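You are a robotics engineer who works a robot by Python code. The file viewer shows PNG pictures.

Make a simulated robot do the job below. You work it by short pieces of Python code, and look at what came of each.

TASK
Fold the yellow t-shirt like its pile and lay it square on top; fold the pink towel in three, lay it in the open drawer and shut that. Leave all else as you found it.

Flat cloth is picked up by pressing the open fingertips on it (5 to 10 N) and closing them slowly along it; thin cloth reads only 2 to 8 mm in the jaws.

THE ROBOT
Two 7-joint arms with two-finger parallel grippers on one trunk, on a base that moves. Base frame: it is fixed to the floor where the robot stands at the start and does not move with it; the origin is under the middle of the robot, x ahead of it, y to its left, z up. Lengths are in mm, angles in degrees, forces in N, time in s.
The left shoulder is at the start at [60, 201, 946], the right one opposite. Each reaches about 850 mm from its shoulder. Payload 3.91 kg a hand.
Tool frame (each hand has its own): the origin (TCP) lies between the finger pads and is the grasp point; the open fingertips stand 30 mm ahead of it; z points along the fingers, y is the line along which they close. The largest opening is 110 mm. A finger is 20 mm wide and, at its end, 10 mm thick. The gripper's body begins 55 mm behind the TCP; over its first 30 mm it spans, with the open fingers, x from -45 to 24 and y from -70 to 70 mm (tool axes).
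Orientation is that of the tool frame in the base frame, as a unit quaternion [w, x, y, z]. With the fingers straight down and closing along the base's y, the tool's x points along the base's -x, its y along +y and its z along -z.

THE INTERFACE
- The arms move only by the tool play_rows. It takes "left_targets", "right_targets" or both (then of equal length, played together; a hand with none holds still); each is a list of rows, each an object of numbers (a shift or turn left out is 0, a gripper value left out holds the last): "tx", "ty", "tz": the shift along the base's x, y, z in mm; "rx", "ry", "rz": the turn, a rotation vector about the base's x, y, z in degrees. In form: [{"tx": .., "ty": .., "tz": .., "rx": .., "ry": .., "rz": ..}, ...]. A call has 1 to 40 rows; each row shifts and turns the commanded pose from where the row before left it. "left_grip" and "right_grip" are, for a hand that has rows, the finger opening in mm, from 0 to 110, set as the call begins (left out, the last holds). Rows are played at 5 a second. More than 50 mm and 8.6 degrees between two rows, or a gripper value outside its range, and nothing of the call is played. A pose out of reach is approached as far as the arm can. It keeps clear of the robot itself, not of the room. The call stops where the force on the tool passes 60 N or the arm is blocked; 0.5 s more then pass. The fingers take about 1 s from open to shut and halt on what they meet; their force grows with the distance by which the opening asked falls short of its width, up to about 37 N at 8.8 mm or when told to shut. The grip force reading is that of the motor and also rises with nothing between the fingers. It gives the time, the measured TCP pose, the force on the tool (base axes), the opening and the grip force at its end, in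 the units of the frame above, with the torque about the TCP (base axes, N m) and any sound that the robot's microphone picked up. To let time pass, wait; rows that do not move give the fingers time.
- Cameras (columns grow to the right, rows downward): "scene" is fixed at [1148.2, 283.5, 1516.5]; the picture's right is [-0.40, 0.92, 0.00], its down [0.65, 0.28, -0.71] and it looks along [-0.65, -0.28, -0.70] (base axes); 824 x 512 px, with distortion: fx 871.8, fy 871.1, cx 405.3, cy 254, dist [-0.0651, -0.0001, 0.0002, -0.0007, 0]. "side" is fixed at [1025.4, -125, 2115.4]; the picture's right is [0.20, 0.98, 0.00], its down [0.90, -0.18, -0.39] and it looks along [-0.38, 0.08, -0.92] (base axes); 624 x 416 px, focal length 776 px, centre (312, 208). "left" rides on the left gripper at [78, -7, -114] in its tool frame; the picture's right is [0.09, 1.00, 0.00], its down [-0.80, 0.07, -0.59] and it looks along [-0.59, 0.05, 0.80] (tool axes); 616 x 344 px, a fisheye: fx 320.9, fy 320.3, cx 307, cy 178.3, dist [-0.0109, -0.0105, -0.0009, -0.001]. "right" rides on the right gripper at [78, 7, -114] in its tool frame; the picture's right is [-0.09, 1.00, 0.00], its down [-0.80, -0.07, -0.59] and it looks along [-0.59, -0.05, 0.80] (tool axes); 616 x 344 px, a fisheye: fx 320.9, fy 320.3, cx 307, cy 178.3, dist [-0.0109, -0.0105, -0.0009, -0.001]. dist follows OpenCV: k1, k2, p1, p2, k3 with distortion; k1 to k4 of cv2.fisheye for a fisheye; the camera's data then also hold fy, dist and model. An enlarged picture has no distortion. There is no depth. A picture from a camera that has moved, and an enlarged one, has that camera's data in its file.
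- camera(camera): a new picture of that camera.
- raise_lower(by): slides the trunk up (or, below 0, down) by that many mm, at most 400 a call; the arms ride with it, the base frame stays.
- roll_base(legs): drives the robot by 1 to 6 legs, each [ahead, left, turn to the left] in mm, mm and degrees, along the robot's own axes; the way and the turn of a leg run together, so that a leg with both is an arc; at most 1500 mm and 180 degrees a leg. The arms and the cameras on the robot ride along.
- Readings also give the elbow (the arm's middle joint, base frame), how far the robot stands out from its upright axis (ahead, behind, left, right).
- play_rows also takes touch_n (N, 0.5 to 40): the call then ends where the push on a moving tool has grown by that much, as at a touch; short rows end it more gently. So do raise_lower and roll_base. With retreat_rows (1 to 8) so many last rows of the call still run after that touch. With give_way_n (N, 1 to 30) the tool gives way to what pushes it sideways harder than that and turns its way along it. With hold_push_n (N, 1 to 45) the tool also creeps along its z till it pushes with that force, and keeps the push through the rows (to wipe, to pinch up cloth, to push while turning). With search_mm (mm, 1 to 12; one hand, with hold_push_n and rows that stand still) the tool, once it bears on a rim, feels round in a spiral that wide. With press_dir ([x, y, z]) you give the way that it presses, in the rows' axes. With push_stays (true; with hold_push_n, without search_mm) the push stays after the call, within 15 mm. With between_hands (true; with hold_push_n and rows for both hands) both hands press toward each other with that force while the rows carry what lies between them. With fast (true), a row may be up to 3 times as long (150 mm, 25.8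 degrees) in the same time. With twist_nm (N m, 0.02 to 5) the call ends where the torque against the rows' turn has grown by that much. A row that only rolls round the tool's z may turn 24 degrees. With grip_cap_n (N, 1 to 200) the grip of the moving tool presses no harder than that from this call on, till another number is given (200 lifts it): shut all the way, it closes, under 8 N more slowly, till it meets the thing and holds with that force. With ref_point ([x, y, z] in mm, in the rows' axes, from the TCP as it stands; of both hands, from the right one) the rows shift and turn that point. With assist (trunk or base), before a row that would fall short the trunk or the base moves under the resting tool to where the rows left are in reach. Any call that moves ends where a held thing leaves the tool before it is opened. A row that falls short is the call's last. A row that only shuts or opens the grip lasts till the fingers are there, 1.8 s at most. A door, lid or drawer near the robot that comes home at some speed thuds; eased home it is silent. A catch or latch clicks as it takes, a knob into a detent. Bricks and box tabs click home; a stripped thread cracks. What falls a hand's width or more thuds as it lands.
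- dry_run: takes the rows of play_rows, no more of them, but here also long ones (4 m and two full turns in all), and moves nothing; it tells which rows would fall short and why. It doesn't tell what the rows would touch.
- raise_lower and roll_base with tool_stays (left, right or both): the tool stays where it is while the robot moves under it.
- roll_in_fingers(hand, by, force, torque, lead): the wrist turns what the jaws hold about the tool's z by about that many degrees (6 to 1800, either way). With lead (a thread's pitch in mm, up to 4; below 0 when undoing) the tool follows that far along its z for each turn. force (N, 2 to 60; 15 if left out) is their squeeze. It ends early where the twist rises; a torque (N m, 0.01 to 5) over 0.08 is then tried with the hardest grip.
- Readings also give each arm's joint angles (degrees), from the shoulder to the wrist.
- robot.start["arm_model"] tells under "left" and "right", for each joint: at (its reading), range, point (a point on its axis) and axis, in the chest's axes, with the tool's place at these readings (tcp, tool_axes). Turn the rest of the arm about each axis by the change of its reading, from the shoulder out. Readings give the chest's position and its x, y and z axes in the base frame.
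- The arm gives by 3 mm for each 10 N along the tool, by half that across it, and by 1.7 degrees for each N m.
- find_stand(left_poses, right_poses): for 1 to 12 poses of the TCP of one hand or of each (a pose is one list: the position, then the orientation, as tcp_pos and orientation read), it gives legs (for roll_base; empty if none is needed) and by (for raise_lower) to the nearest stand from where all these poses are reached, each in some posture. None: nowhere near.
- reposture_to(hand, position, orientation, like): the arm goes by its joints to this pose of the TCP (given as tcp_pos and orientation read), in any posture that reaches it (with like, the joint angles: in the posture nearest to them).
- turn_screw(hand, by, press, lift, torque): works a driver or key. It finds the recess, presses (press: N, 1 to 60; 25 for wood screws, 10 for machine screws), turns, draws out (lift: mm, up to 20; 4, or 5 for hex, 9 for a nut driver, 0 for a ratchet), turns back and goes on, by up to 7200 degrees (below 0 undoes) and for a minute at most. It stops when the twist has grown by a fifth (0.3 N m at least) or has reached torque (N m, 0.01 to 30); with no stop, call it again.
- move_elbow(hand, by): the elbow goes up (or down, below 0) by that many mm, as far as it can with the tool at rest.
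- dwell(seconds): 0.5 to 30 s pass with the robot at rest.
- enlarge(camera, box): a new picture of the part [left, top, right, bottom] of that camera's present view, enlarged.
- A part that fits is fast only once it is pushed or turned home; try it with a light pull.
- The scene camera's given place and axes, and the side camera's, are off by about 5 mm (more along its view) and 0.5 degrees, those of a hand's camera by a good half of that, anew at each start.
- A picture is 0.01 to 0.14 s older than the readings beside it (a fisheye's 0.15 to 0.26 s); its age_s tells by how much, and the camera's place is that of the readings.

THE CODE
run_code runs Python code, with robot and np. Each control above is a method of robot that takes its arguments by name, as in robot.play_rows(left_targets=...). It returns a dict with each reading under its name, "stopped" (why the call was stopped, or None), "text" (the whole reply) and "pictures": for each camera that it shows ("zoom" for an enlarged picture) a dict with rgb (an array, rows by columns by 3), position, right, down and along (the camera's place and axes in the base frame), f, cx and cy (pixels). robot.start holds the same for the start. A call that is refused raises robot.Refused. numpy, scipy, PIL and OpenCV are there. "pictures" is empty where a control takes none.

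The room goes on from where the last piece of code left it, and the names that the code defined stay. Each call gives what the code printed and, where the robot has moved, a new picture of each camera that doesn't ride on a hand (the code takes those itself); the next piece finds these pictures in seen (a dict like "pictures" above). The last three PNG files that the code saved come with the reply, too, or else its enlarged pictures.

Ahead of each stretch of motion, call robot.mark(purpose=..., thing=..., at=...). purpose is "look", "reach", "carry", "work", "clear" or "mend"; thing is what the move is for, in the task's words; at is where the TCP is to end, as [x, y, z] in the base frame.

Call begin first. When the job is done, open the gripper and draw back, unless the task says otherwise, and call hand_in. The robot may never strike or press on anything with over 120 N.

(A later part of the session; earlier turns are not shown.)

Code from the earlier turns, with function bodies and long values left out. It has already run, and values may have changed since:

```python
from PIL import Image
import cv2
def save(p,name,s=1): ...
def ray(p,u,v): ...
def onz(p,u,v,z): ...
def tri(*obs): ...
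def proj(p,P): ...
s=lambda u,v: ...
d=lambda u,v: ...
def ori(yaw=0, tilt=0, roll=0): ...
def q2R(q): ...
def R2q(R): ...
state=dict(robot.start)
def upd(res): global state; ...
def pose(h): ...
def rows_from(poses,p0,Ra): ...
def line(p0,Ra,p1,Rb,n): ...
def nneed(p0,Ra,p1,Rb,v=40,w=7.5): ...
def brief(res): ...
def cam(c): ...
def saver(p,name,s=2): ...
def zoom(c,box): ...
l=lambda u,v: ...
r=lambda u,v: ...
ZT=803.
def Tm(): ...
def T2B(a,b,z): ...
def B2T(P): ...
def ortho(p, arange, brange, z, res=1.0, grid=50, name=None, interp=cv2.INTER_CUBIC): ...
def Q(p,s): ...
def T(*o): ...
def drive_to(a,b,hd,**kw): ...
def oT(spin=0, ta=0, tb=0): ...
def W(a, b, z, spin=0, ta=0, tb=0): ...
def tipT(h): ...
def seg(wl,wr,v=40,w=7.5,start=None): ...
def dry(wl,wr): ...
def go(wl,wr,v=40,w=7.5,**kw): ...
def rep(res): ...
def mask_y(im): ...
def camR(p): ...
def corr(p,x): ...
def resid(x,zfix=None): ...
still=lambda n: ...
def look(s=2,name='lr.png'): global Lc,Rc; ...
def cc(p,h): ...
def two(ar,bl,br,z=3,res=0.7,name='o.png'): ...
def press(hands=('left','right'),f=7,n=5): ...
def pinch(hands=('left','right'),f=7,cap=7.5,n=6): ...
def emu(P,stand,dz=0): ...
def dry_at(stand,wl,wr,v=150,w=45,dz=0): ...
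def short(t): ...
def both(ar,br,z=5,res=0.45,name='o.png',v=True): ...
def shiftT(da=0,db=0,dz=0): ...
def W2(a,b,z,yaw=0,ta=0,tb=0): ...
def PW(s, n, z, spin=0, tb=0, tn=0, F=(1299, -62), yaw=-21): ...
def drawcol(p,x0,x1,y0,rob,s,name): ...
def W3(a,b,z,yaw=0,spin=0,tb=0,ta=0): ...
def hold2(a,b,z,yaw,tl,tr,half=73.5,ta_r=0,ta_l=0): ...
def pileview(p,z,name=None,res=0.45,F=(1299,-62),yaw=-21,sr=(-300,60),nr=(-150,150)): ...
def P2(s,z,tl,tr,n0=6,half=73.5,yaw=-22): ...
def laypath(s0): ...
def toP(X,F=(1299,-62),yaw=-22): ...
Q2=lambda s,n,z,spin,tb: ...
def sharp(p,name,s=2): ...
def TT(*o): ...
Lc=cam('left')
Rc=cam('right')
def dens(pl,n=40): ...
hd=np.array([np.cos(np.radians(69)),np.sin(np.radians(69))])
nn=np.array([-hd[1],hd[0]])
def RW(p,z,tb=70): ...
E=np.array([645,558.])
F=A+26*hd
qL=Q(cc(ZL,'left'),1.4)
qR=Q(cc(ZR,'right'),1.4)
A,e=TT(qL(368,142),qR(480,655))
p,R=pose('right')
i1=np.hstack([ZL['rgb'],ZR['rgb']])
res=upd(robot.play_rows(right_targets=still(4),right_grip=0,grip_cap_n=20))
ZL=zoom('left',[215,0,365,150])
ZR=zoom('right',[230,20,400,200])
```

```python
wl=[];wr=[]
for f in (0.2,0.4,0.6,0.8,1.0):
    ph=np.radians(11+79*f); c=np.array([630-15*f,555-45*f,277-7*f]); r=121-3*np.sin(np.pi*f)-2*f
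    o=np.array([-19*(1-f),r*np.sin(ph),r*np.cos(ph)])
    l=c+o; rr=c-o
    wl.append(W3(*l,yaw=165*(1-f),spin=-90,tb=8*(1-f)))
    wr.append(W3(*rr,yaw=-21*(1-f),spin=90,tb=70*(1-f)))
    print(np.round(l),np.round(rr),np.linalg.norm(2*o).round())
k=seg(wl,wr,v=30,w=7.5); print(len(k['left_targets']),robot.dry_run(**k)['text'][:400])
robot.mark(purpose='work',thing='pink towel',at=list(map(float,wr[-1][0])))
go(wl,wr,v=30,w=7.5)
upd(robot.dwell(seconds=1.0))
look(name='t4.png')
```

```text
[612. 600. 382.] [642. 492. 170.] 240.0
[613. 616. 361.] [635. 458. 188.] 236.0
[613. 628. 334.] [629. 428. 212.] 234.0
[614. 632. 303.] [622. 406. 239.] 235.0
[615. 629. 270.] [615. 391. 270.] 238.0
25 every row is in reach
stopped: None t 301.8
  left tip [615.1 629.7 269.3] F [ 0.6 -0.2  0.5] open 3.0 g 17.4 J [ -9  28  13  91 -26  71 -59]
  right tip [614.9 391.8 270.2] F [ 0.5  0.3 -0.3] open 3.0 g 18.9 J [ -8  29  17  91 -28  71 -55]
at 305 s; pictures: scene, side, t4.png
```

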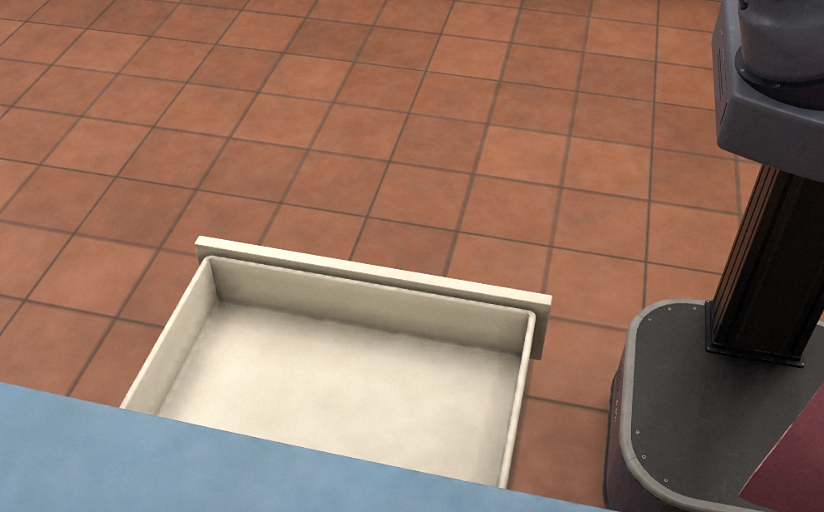

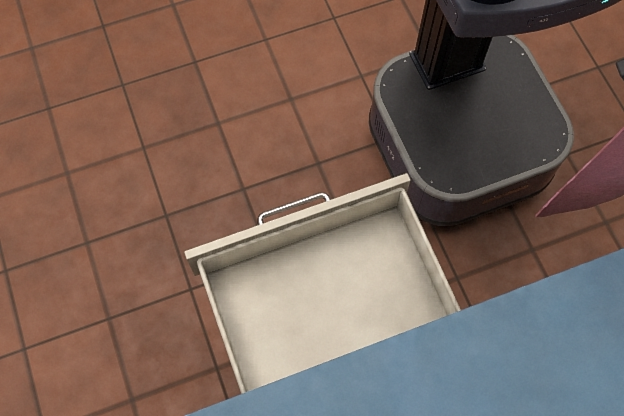

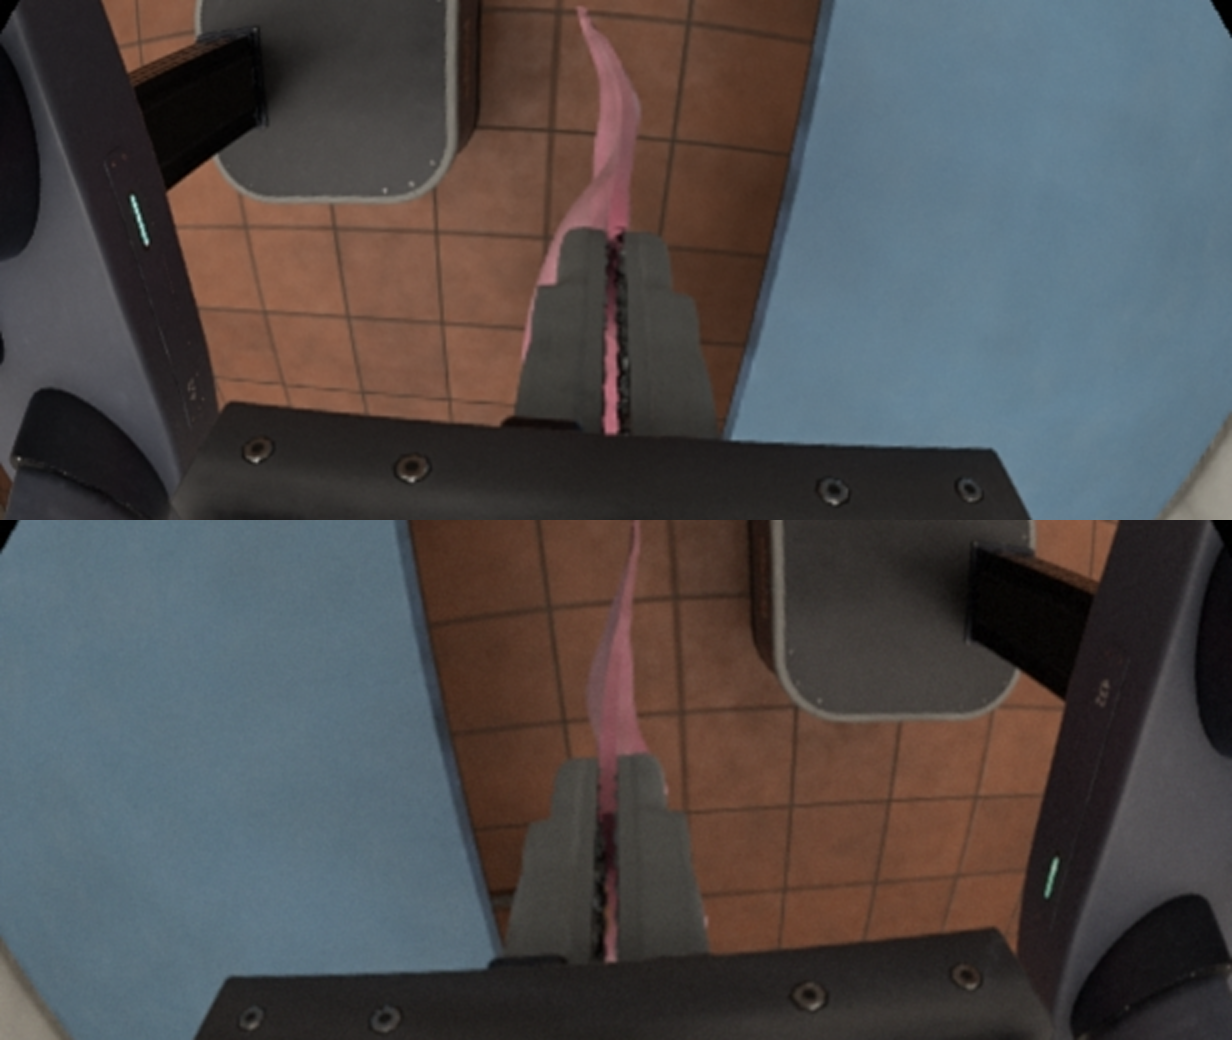

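```python
ZS=zoom('scene',[700,380,824,512]); ZD=zoom('side',[510,110,624,230])
ZL=zoom('left',[220,0,400,225]); ZR=zoom('right',[220,0,400,225])
f=lambda p:cv2.resize(p['rgb'],(616,616))
print([p['rgb'].shape for p in (ZS,ZD,ZL,ZR)])
Image.fromarray(np.vstack([np.hstack([f(ZS),f(ZD)]),np.hstack([f(ZL),f(ZR)])])).save('zz.png')
print(TT((seen['scene'],740,495),(seen['side'],537,216)))
```

```text
[(511, 824, 3), (416, 624, 3), (616, 616, 3), (616, 616, 3)]
(array([ 590.9,  350.8, -174.9]), [9.8, 9.8])
at 305 s; pictures: zz.png
```

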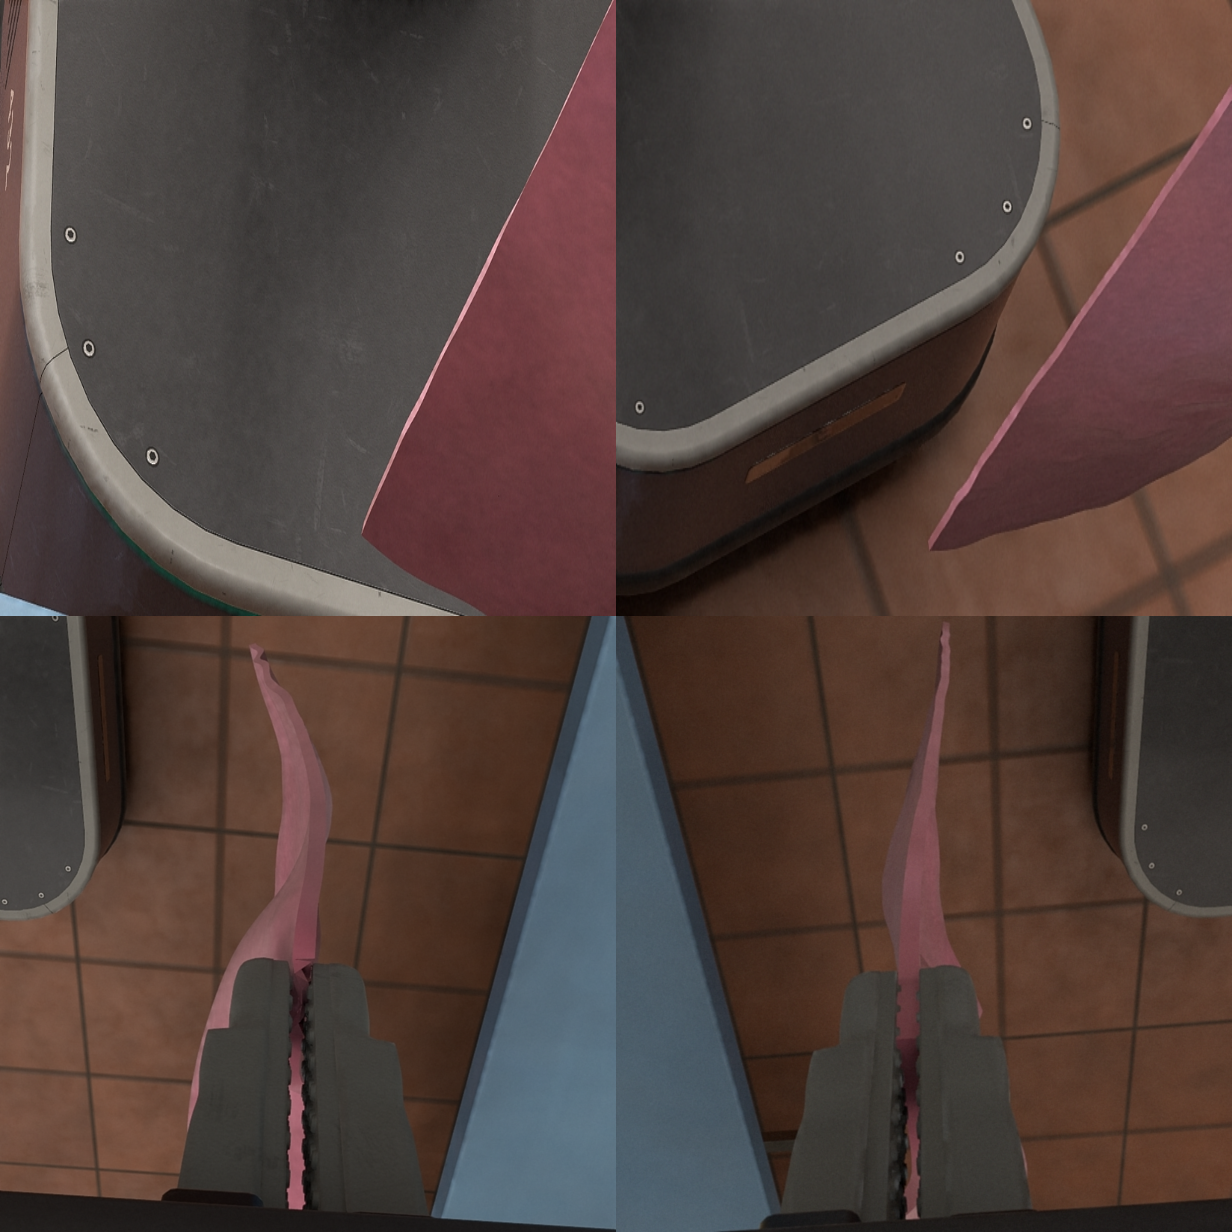

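```python
qL=Q(cc(ZL,'left'),1);qR=Q(cc(ZR,'right'),1)
for z in (-160,-175,-190):
    l=B2T(onz(*qL(256,647-616),ZT+z)); r=B2T(onz(*qR(946-616,624-616),ZT+z)); print(z,l[:2],r[:2],np.linalg.norm(l-r))
print('C',TT(qR(946-616,8),(seen['scene'],740,495)),TT(qR(946-616,8),(seen['side'],537,216)))
```

```text
-160 [585.  646.9] [590.1 354.2] 292.8254879480405
-175 [584.3 645.4] [589.7 355.2] 290.2171998770681
-190 [583.7 643.8] [589.3 356.2] 287.609171579531
C (array([ 587.5,  351.4, -191.9]), [5.3, 5.3]) (array([ 590.3,  354.3, -160.4]), [0.2, 0.2])
at 305 s; pictures: none, as the robot has not moved
```

```python
bL,bR=643,379
wl=[W(650,bL-4,220,spin=-90),W(700,bL,140,spin=-90)];wr=[W(650,bR+4,220,spin=90),W(700,bR,140,spin=90)]
print(robot.dry_run(**seg(wl,wr,v=22))['text'][:200])
robot.mark(purpose='work',thing='pink towel',at=list(map(float,W(1240,bR,140,spin=90)[0])))
go(wl,wr,v=22)
look(name='t5.png')
```

```text
every row is in reach
stopped: None t 306.8
  left tip [699.  642.8 140. ] F [ 0.7 -0.6  0.5] open 3.0 g 17.1 J [ -4  49   9  80 -31  59 -63]
  right tip [699.1 378.7 139.3] F [ 0.6  0.4 -0.1] open 3.0 g 18.6 J [ -3  50  12  80 -34  60 -59]
at 309 s; pictures: scene, side, t5.png
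```

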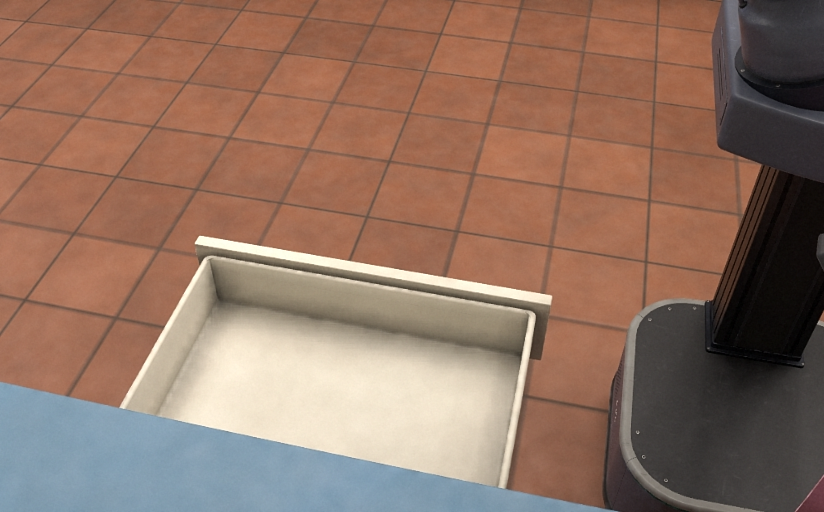

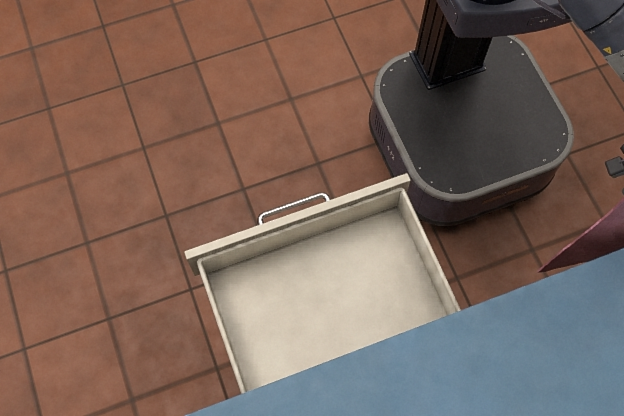

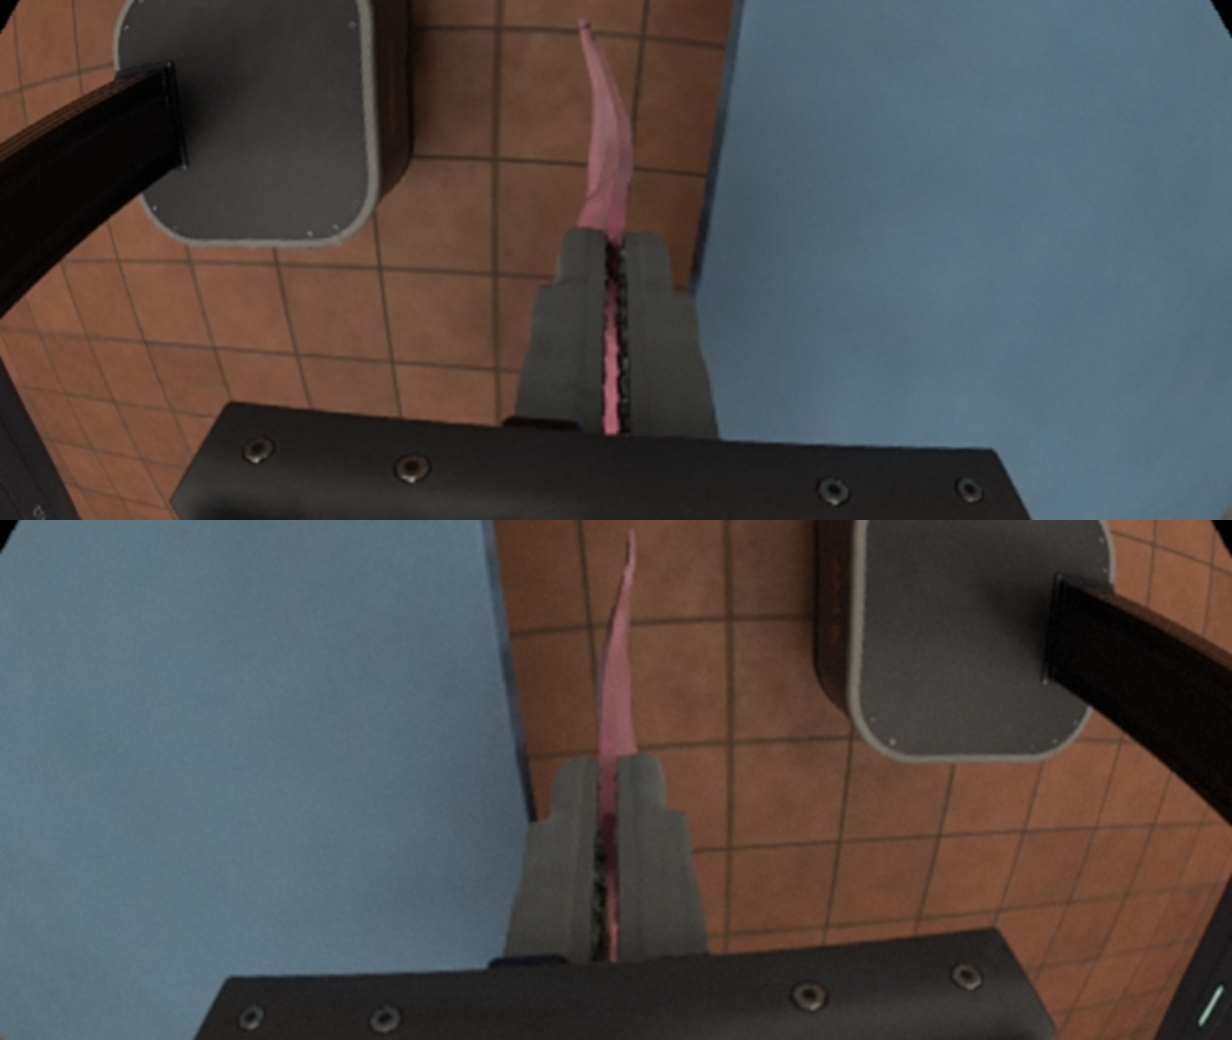

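```python
res=drive_to(570,503,0); rep(res)
l=tipT('left');r=tipT('right'); c=(l[1]+r[1])/2
bL,bR=c+133,c-133
wl=[W(1180,bL,125,spin=-90,ta=2),W(1245,bL,110,spin=-90,ta=8)];wr=[W(1180,bR,125,spin=90,ta=2),W(1245,bR,110,spin=90,ta=8)]
t=robot.dry_run(**seg(wl,wr,v=22))['text']; print(t[:400])
if t.startswith('every'):
    go(wl,wr,v=22)
look(name='t5.png')
```

```text
leg [420.   -1.7  -0.4] now [563.2 499.7] 0.4 None
stopped: None t 312.3
  left tip [1114.5  643.1  140.9] F [ 0.6 -0.1  0.6] open 3.0 g 17.5 J [ -4  48   9  80 -31  59 -63]
  right tip [1114.7  379.4  140.2] F [ 0.5  0.1 -0.2] open 3.0 g 19.6 J [ -3  50  12  80 -34  60 -59]
every row is in reach
stopped: None t 315.8
  left tip [1246.4  643.5  109.5] F [ 0.8 -0.5 -0.2] open 3.0 g 17.3 J [ -3  67   8  48 -32  63 -71]
  right tip [1246.1  378.2  109. ] F [ 0.4  0.1 -0.1] open 3.0 g 19.1 J [ -3  68  11  49 -35  63 -68]
at 316 s; pictures: scene, side, t5.png
```

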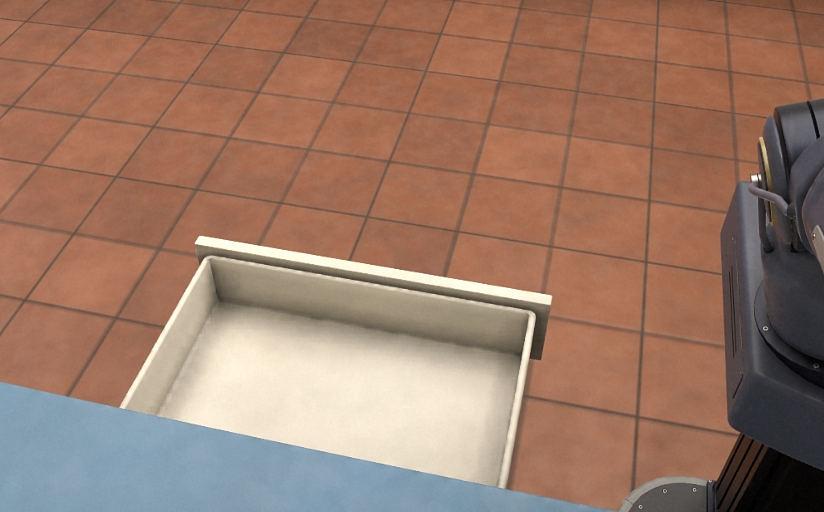

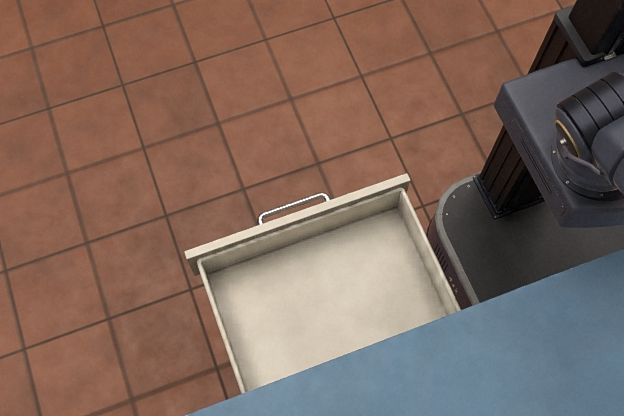

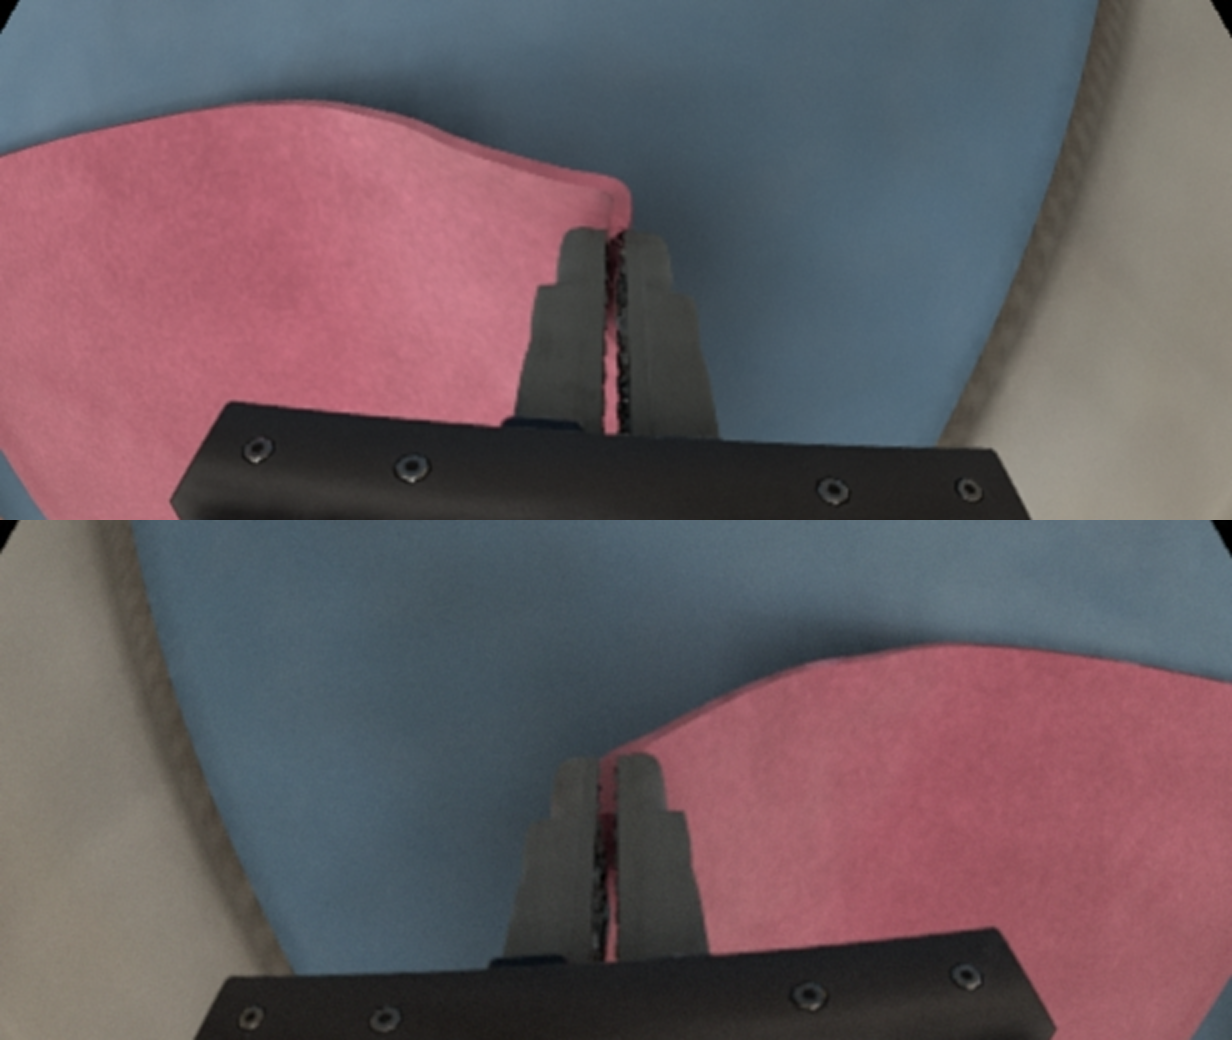

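```python
both((760,1300),(300,720),z=2,res=0.8,name='o.png',v=False)
Image.fromarray(np.vstack([cv2.resize(x['rgb'],None,fx=1.6,fy=1.6) for x in (Lc,Rc)])).save('full.png')
```

```text
at 316 s; pictures: o.png, full.png
```

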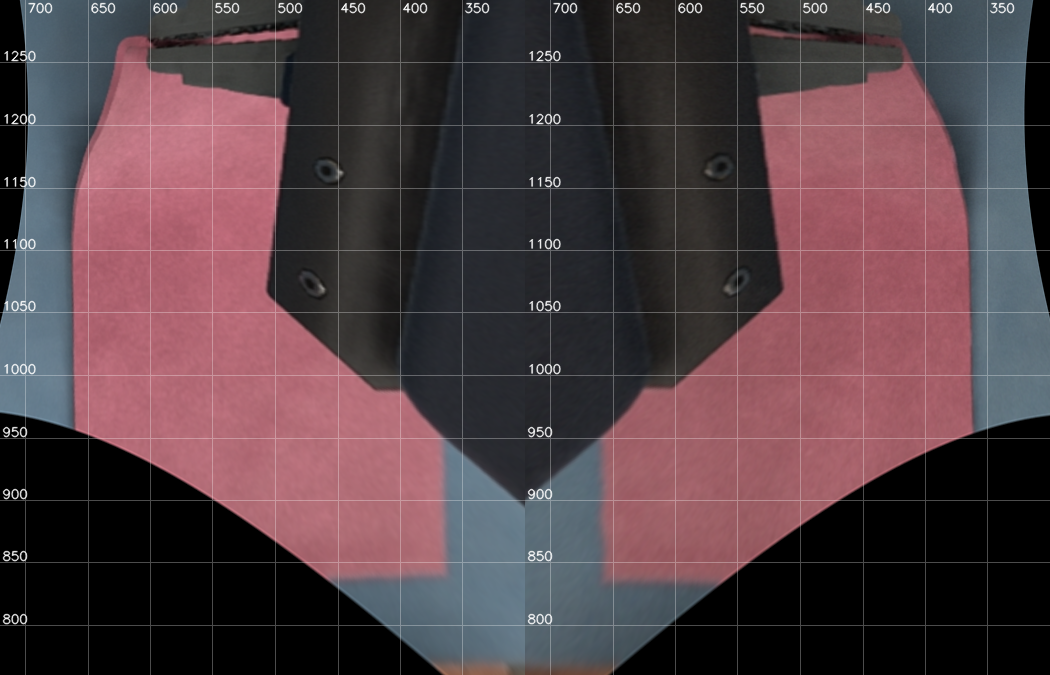

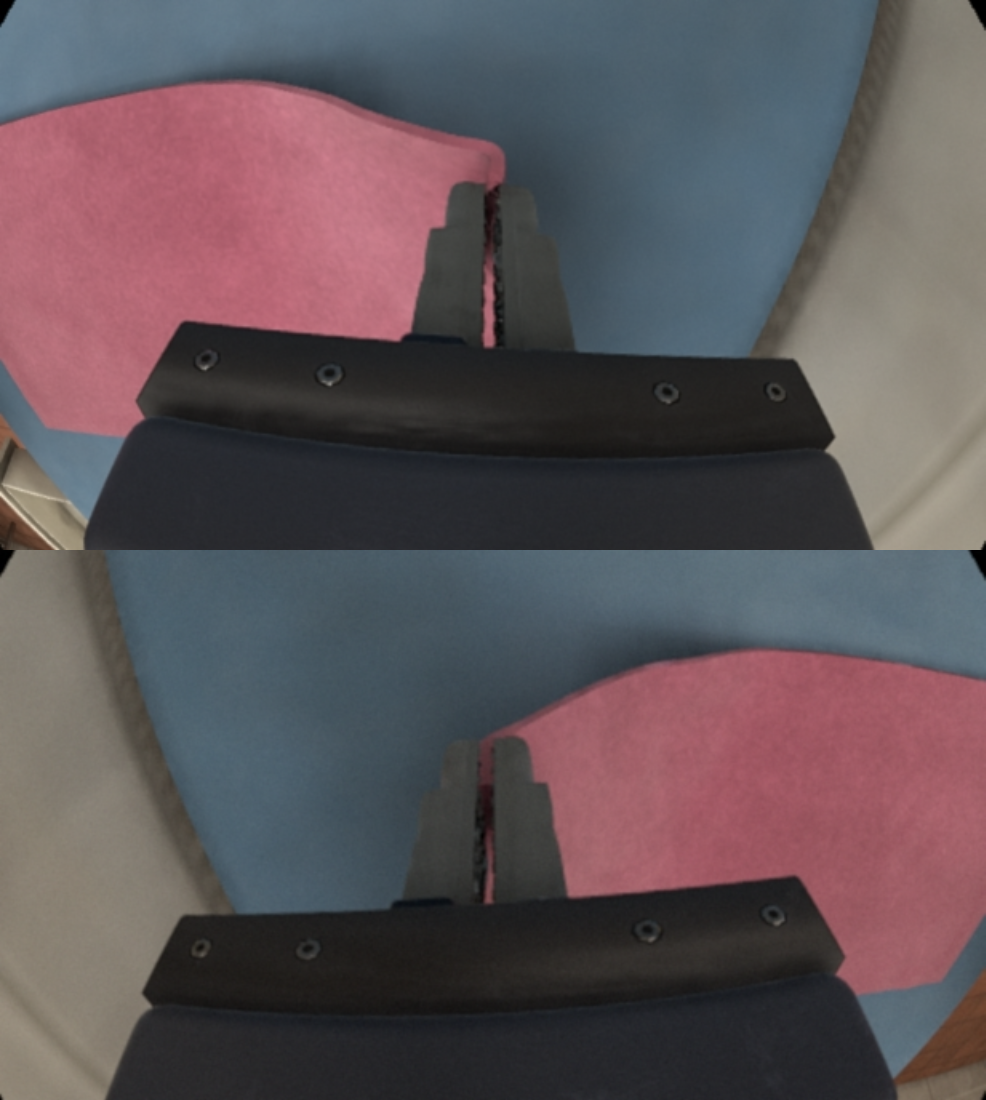

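```python
def onb(p,u,v,b):
    o,d=ray(p,u,v); o=B2T(o); d=Tm().inv().apply(d); x=o+d*(b-o[1])/d[1]; x[2]-=ZT; return x
for p,h,pts,b in [(Lc,'left',[(0,157),(150,118),(280,102),(350,108),(420,127),(480,150),(550,170),(600,180),(620,190),(620,228)],661),(Rc,'right',[(1232,163),(1100,138),(960,124),(870,134),(810,144),(740,172),(680,203),(610,236)],364)]:
    q=Q(cc(p,h),2); X=np.array([onb(*q(u,v),b) for u,v in pts]); print(np.round(X[:,[0,2]]).tolist(), 'len from 833:',X[0,0]-833+np.linalg.norm(np.diff(X,axis=0),axis=1).sum())
bL,bR=644,378
def both_w(pts,bl,br): return [W(a,bl,z,spin=-90,ta=t) for a,z,t in pts],[W(a,br,z,spin=90,ta=t) for a,z,t in pts]
f1=[(1205,135,8),(1160,138,10),(1115,108,20),(1070,62,32),(1035,20,42)]
wl,wr=both_w(f1,bL,bR); print(robot.dry_run(**seg(wl,wr,v=40))['text'][:300])
for st in (563,520):
  for tt in (-25,-40):
    f2=[(1000,60,30),(850,60,5),(842,0,5),(900,70,0),(990,140,-5),(1070,90,tt*0.6),(1132,28,tt)]
    wl,wr=both_w(f2,650,374); print(st,tt,dry_at((st,500,0),wl,wr)[1][:500])
```

```text
[[961.0, 6.0], [1059.0, -3.0], [1126.0, -0.0], [1161.0, 19.0], [1191.0, 49.0], [1212.0, 73.0], [1231.0, 90.0], [1244.0, 96.0], [1248.0, 103.0], [1245.0, 125.0]] len from 833: 477.18636685440146
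[[943.0, -8.0], [1048.0, 2.0], [1122.0, 10.0], [1165.0, 33.0], [1189.0, 48.0], [1213.0, 75.0], [1228.0, 98.0], [1243.0, 117.0]] len from 833: 454.81257422901217
every row is in reach
563 -25 every row is in reach
563 -40 left hand would fall short: row 8 (row 8: joint 6 at its end (1 is at the shoulder); short by 17.0 mm and 3.0 degrees; no clear posture reaches the last pose from here; it does with the base 100.0 mm ahead and 0.0 to the left; it does with the tool turned by [5.0, -30.0, 0.0] degrees about the base axes; with assist the robot looks for a place from which the rows are in reach)
right hand would fall short: row 8 (row 8: joint 6 at its end (1 is at the shoulder); short by 20.0 mm and 3.0 degrees; 
520 -25 left hand would fall short: row 8 (row 8: joint 4 at its end (1 is at the shoulder); short by 6.0 mm and 1.0 degrees; no clear posture reaches the last pose from here; it does with the base 100.0 mm ahead and 0.0 to the left; it does with the tool turned by [23.0, -18.0, -9.0] degrees about the base axes; with assist the robot looks for a place from which the rows are in reach)
right hand would fall short: row 8 (row 8: joint 4 at its end (1 is at the shoulder); short by 9.0 mm and 1.0 degrees; 
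520 -40 left hand would fall short: row 8 (row 8: joint 4, 6 at its end (1 is at the shoulder); short by 47.0 mm and 8.0 degrees; no clear posture reaches the last pose from here; it does with the base 200.0 mm ahead and 0.0 to the left; with assist the robot looks for a place from which the rows are in reach)
right hand would fall short: row 8 (row 8: joint 4, 6 at its end (1 is at the shoulder); short by 50.0 mm and 8.0 degrees; no clear posture reaches the last pose from here; it does with the base 2
at 316 s; pictures: scene, side
```

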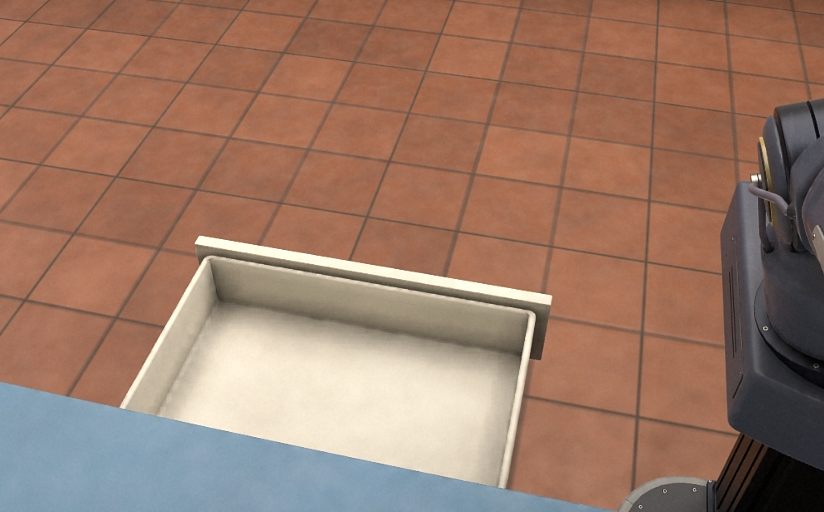

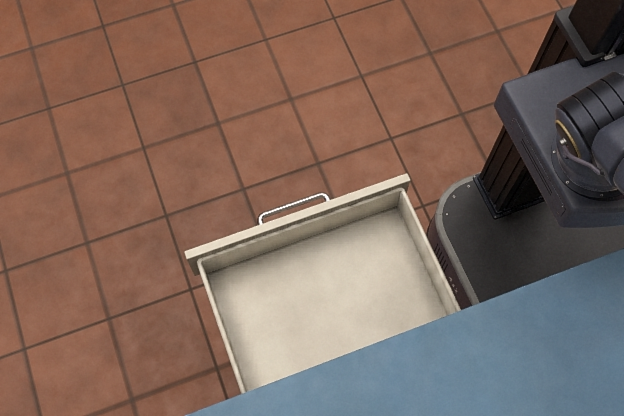

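```python
f1=[(1205,135,8),(1160,138,10),(1115,108,20),(1070,62,32),(1038,24,42)]
wl,wr=both_w(f1,644,378)
robot.mark(purpose='work',thing='pink towel',at=list(map(float,wr[-1][0])))
go(wl,wr,v=20)
look(name='t6.png')
both((760,1300),(300,720),z=4,res=0.8,name='o.png',v=False)
```

```text
stopped: None t 321.7
  left tip [1037.5  644.2   24.1] F [ 0.6 -1.6  0.2] open 3.0 g 17.7 J [ -15   60  -12  127   18  -47 -102]
  right tip [1037.7  377.    24.5] F [ 0.2 -0.1  0.1] open 3.0 g 19.2 J [-61  92 -58 127 -17 -44 -19]
at 322 s; pictures: scene, side, t6.png, o.png
```

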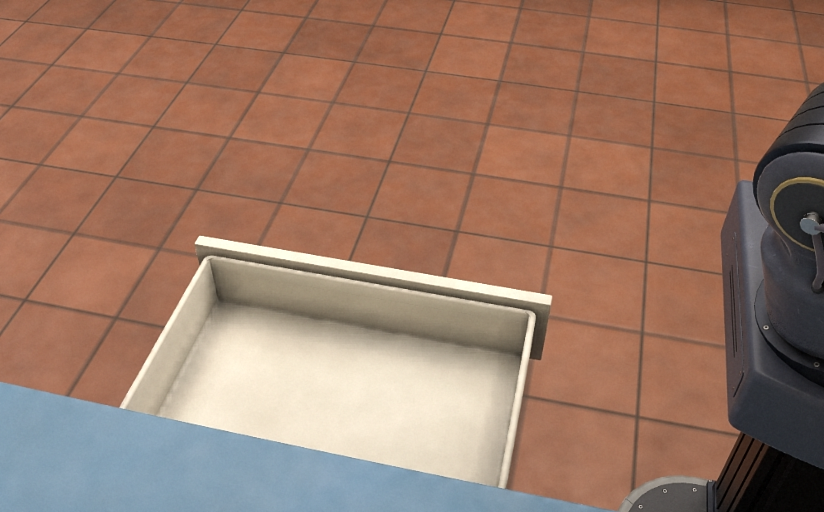

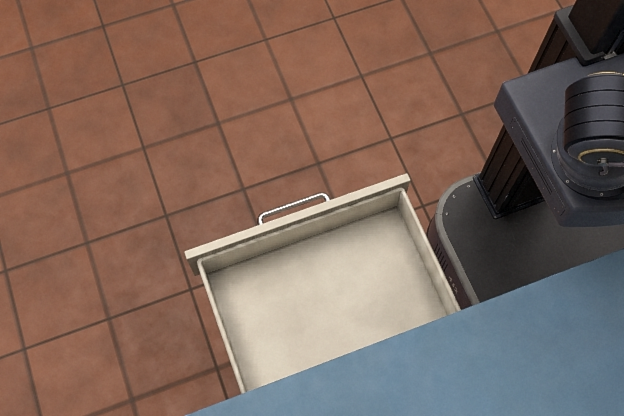

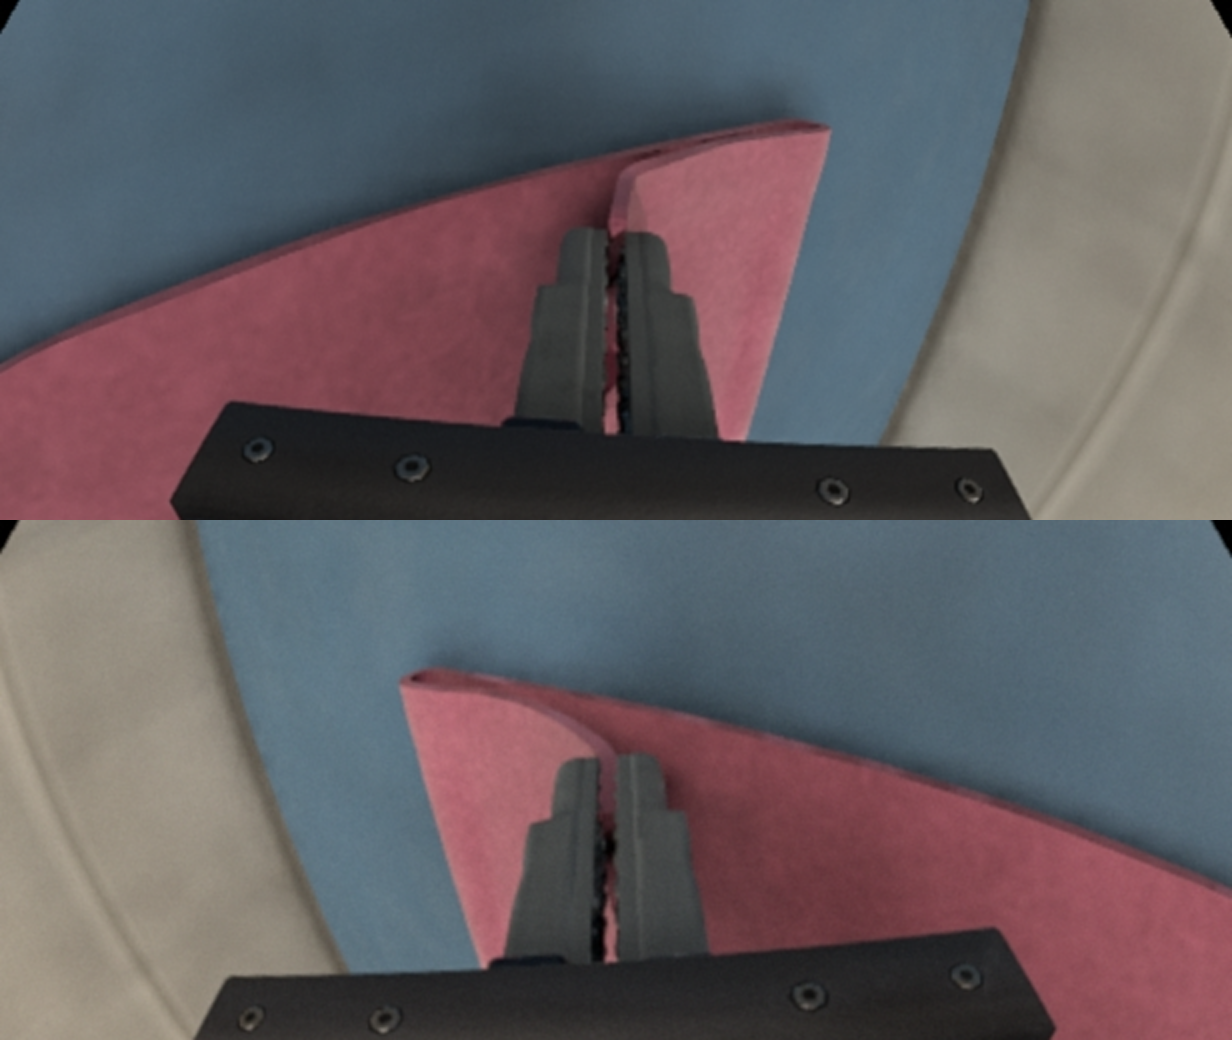

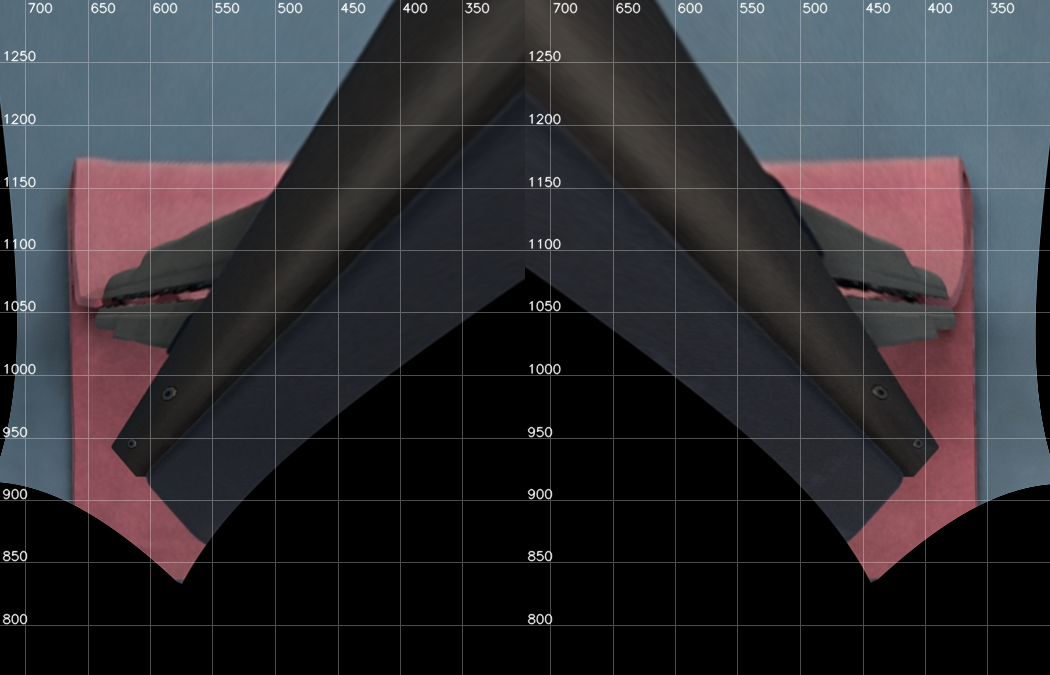

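```python
p1=both_w([(1033,21,42)],644,377)
go(*p1,v=10)
robot.mark(purpose='clear',thing='pink towel',at=list(map(float,W(990,377,55,spin=90,ta=40)[0])))
res=upd(robot.play_rows(left_targets=still(2),right_targets=still(2),left_grip=20,right_grip=20,grip_cap_n=200)); rep(res)
wl=[W(1005,645,38,spin=-90,ta=42),W(960,647,75,spin=-90,ta=28),W(860,648,75,spin=-90,ta=5)]
wr=[W(1005,376,38,spin=90,ta=42),W(960,375,75,spin=90,ta=28),W(860,374,75,spin=90,ta=5)]
print(robot.dry_run(**seg(wl,wr,v=25))['text'][:900])
```

```text
stopped: None t 322.5
  left tip [1033.3  644.4   21.4] F [ 0.9 -1.5  0.5] open 3.0 g 16.8 J [ -15   60  -12  128   18  -49 -102]
  right tip [1033.4  377.7   21.2] F [ 0.4 -0.1  0.2] open 3.0 g 18.6 J [-62  92 -57 127 -15 -46 -19]
stopped: None t 323.4
  left tip [1033.2  644.7   20.6] F [ 0.5 -1.2  0.7] open 20.1 g 0.1 J [ -15   60  -12  128   18  -49 -102]
  right tip [1033.3  377.7   21.6] F [-0.2 -0.4  0.1] open 20.1 g 0.0 J [-62  92 -57 127 -16 -46 -19]
every row is in reach
at 323 s; pictures: scene, side
```

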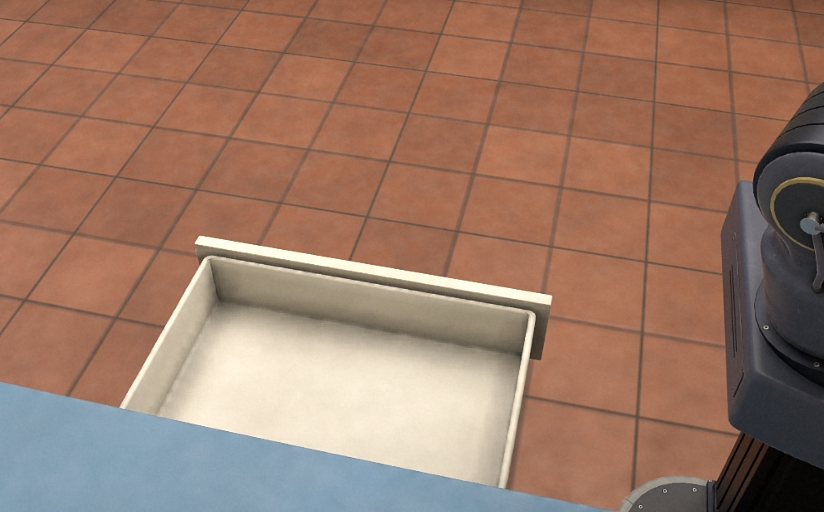

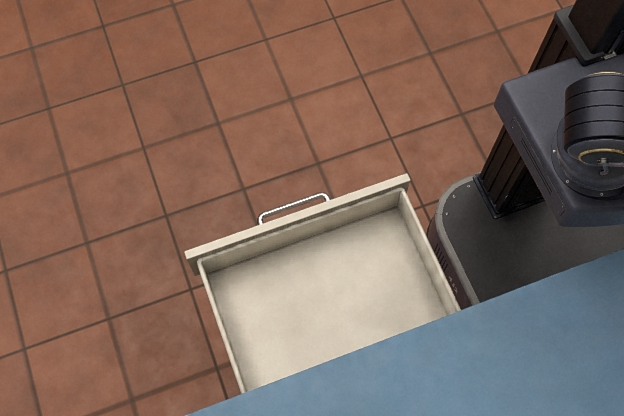

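```python
def elb():
    print({k:np.round(B2T(v)-[0,0,ZT]).tolist() for k,v in state.items() if 'elbow' in k})
elb()
robot.mark(purpose='reach',thing='pink towel',at=list(map(float,W(842,374,0,spin=90,ta=5)[0])))
wl=[W(1005,645,38,spin=-90,ta=42),W(965,647,80,spin=-90,ta=24),W(900,648,90,spin=-90,ta=4)]
wr=[W(1005,376,38,spin=90,ta=42),W(965,375,80,spin=90,ta=24),W(900,374,90,spin=90,ta=4)]
t=robot.dry_run(**seg(wl,wr,v=25))['text']; print(t[:500])
if t.startswith('every'):
    go(wl,wr,v=22); elb()
look(name='t6.png')
both((780,1200),(320,700),z=3,res=0.65,name='o.png',v=False)
```

```text
{'left_elbow': [905.0, 693.0, 503.0], 'right_elbow': [783.0, 585.0, 410.0]}
every row is in reach
stopped: None t 325.8
  left tip [900.2 647.4  90.8] F [ 0.8 -0.2  0.3] open 20.1 g 0.0 J [ -56   46  -52  132   43   21 -119]
  right tip [899.8 373.   89.5] F [ 0.2  0.2 -0.1] open 20.1 g 0.1 J [-18  34  -3 131 -51  25 -27]
{'left_elbow': [760.0, 595.0, 608.0], 'right_elbow': [802.0, 259.0, 604.0]}
at 326 s; pictures: scene, side, t6.png, o.png
```

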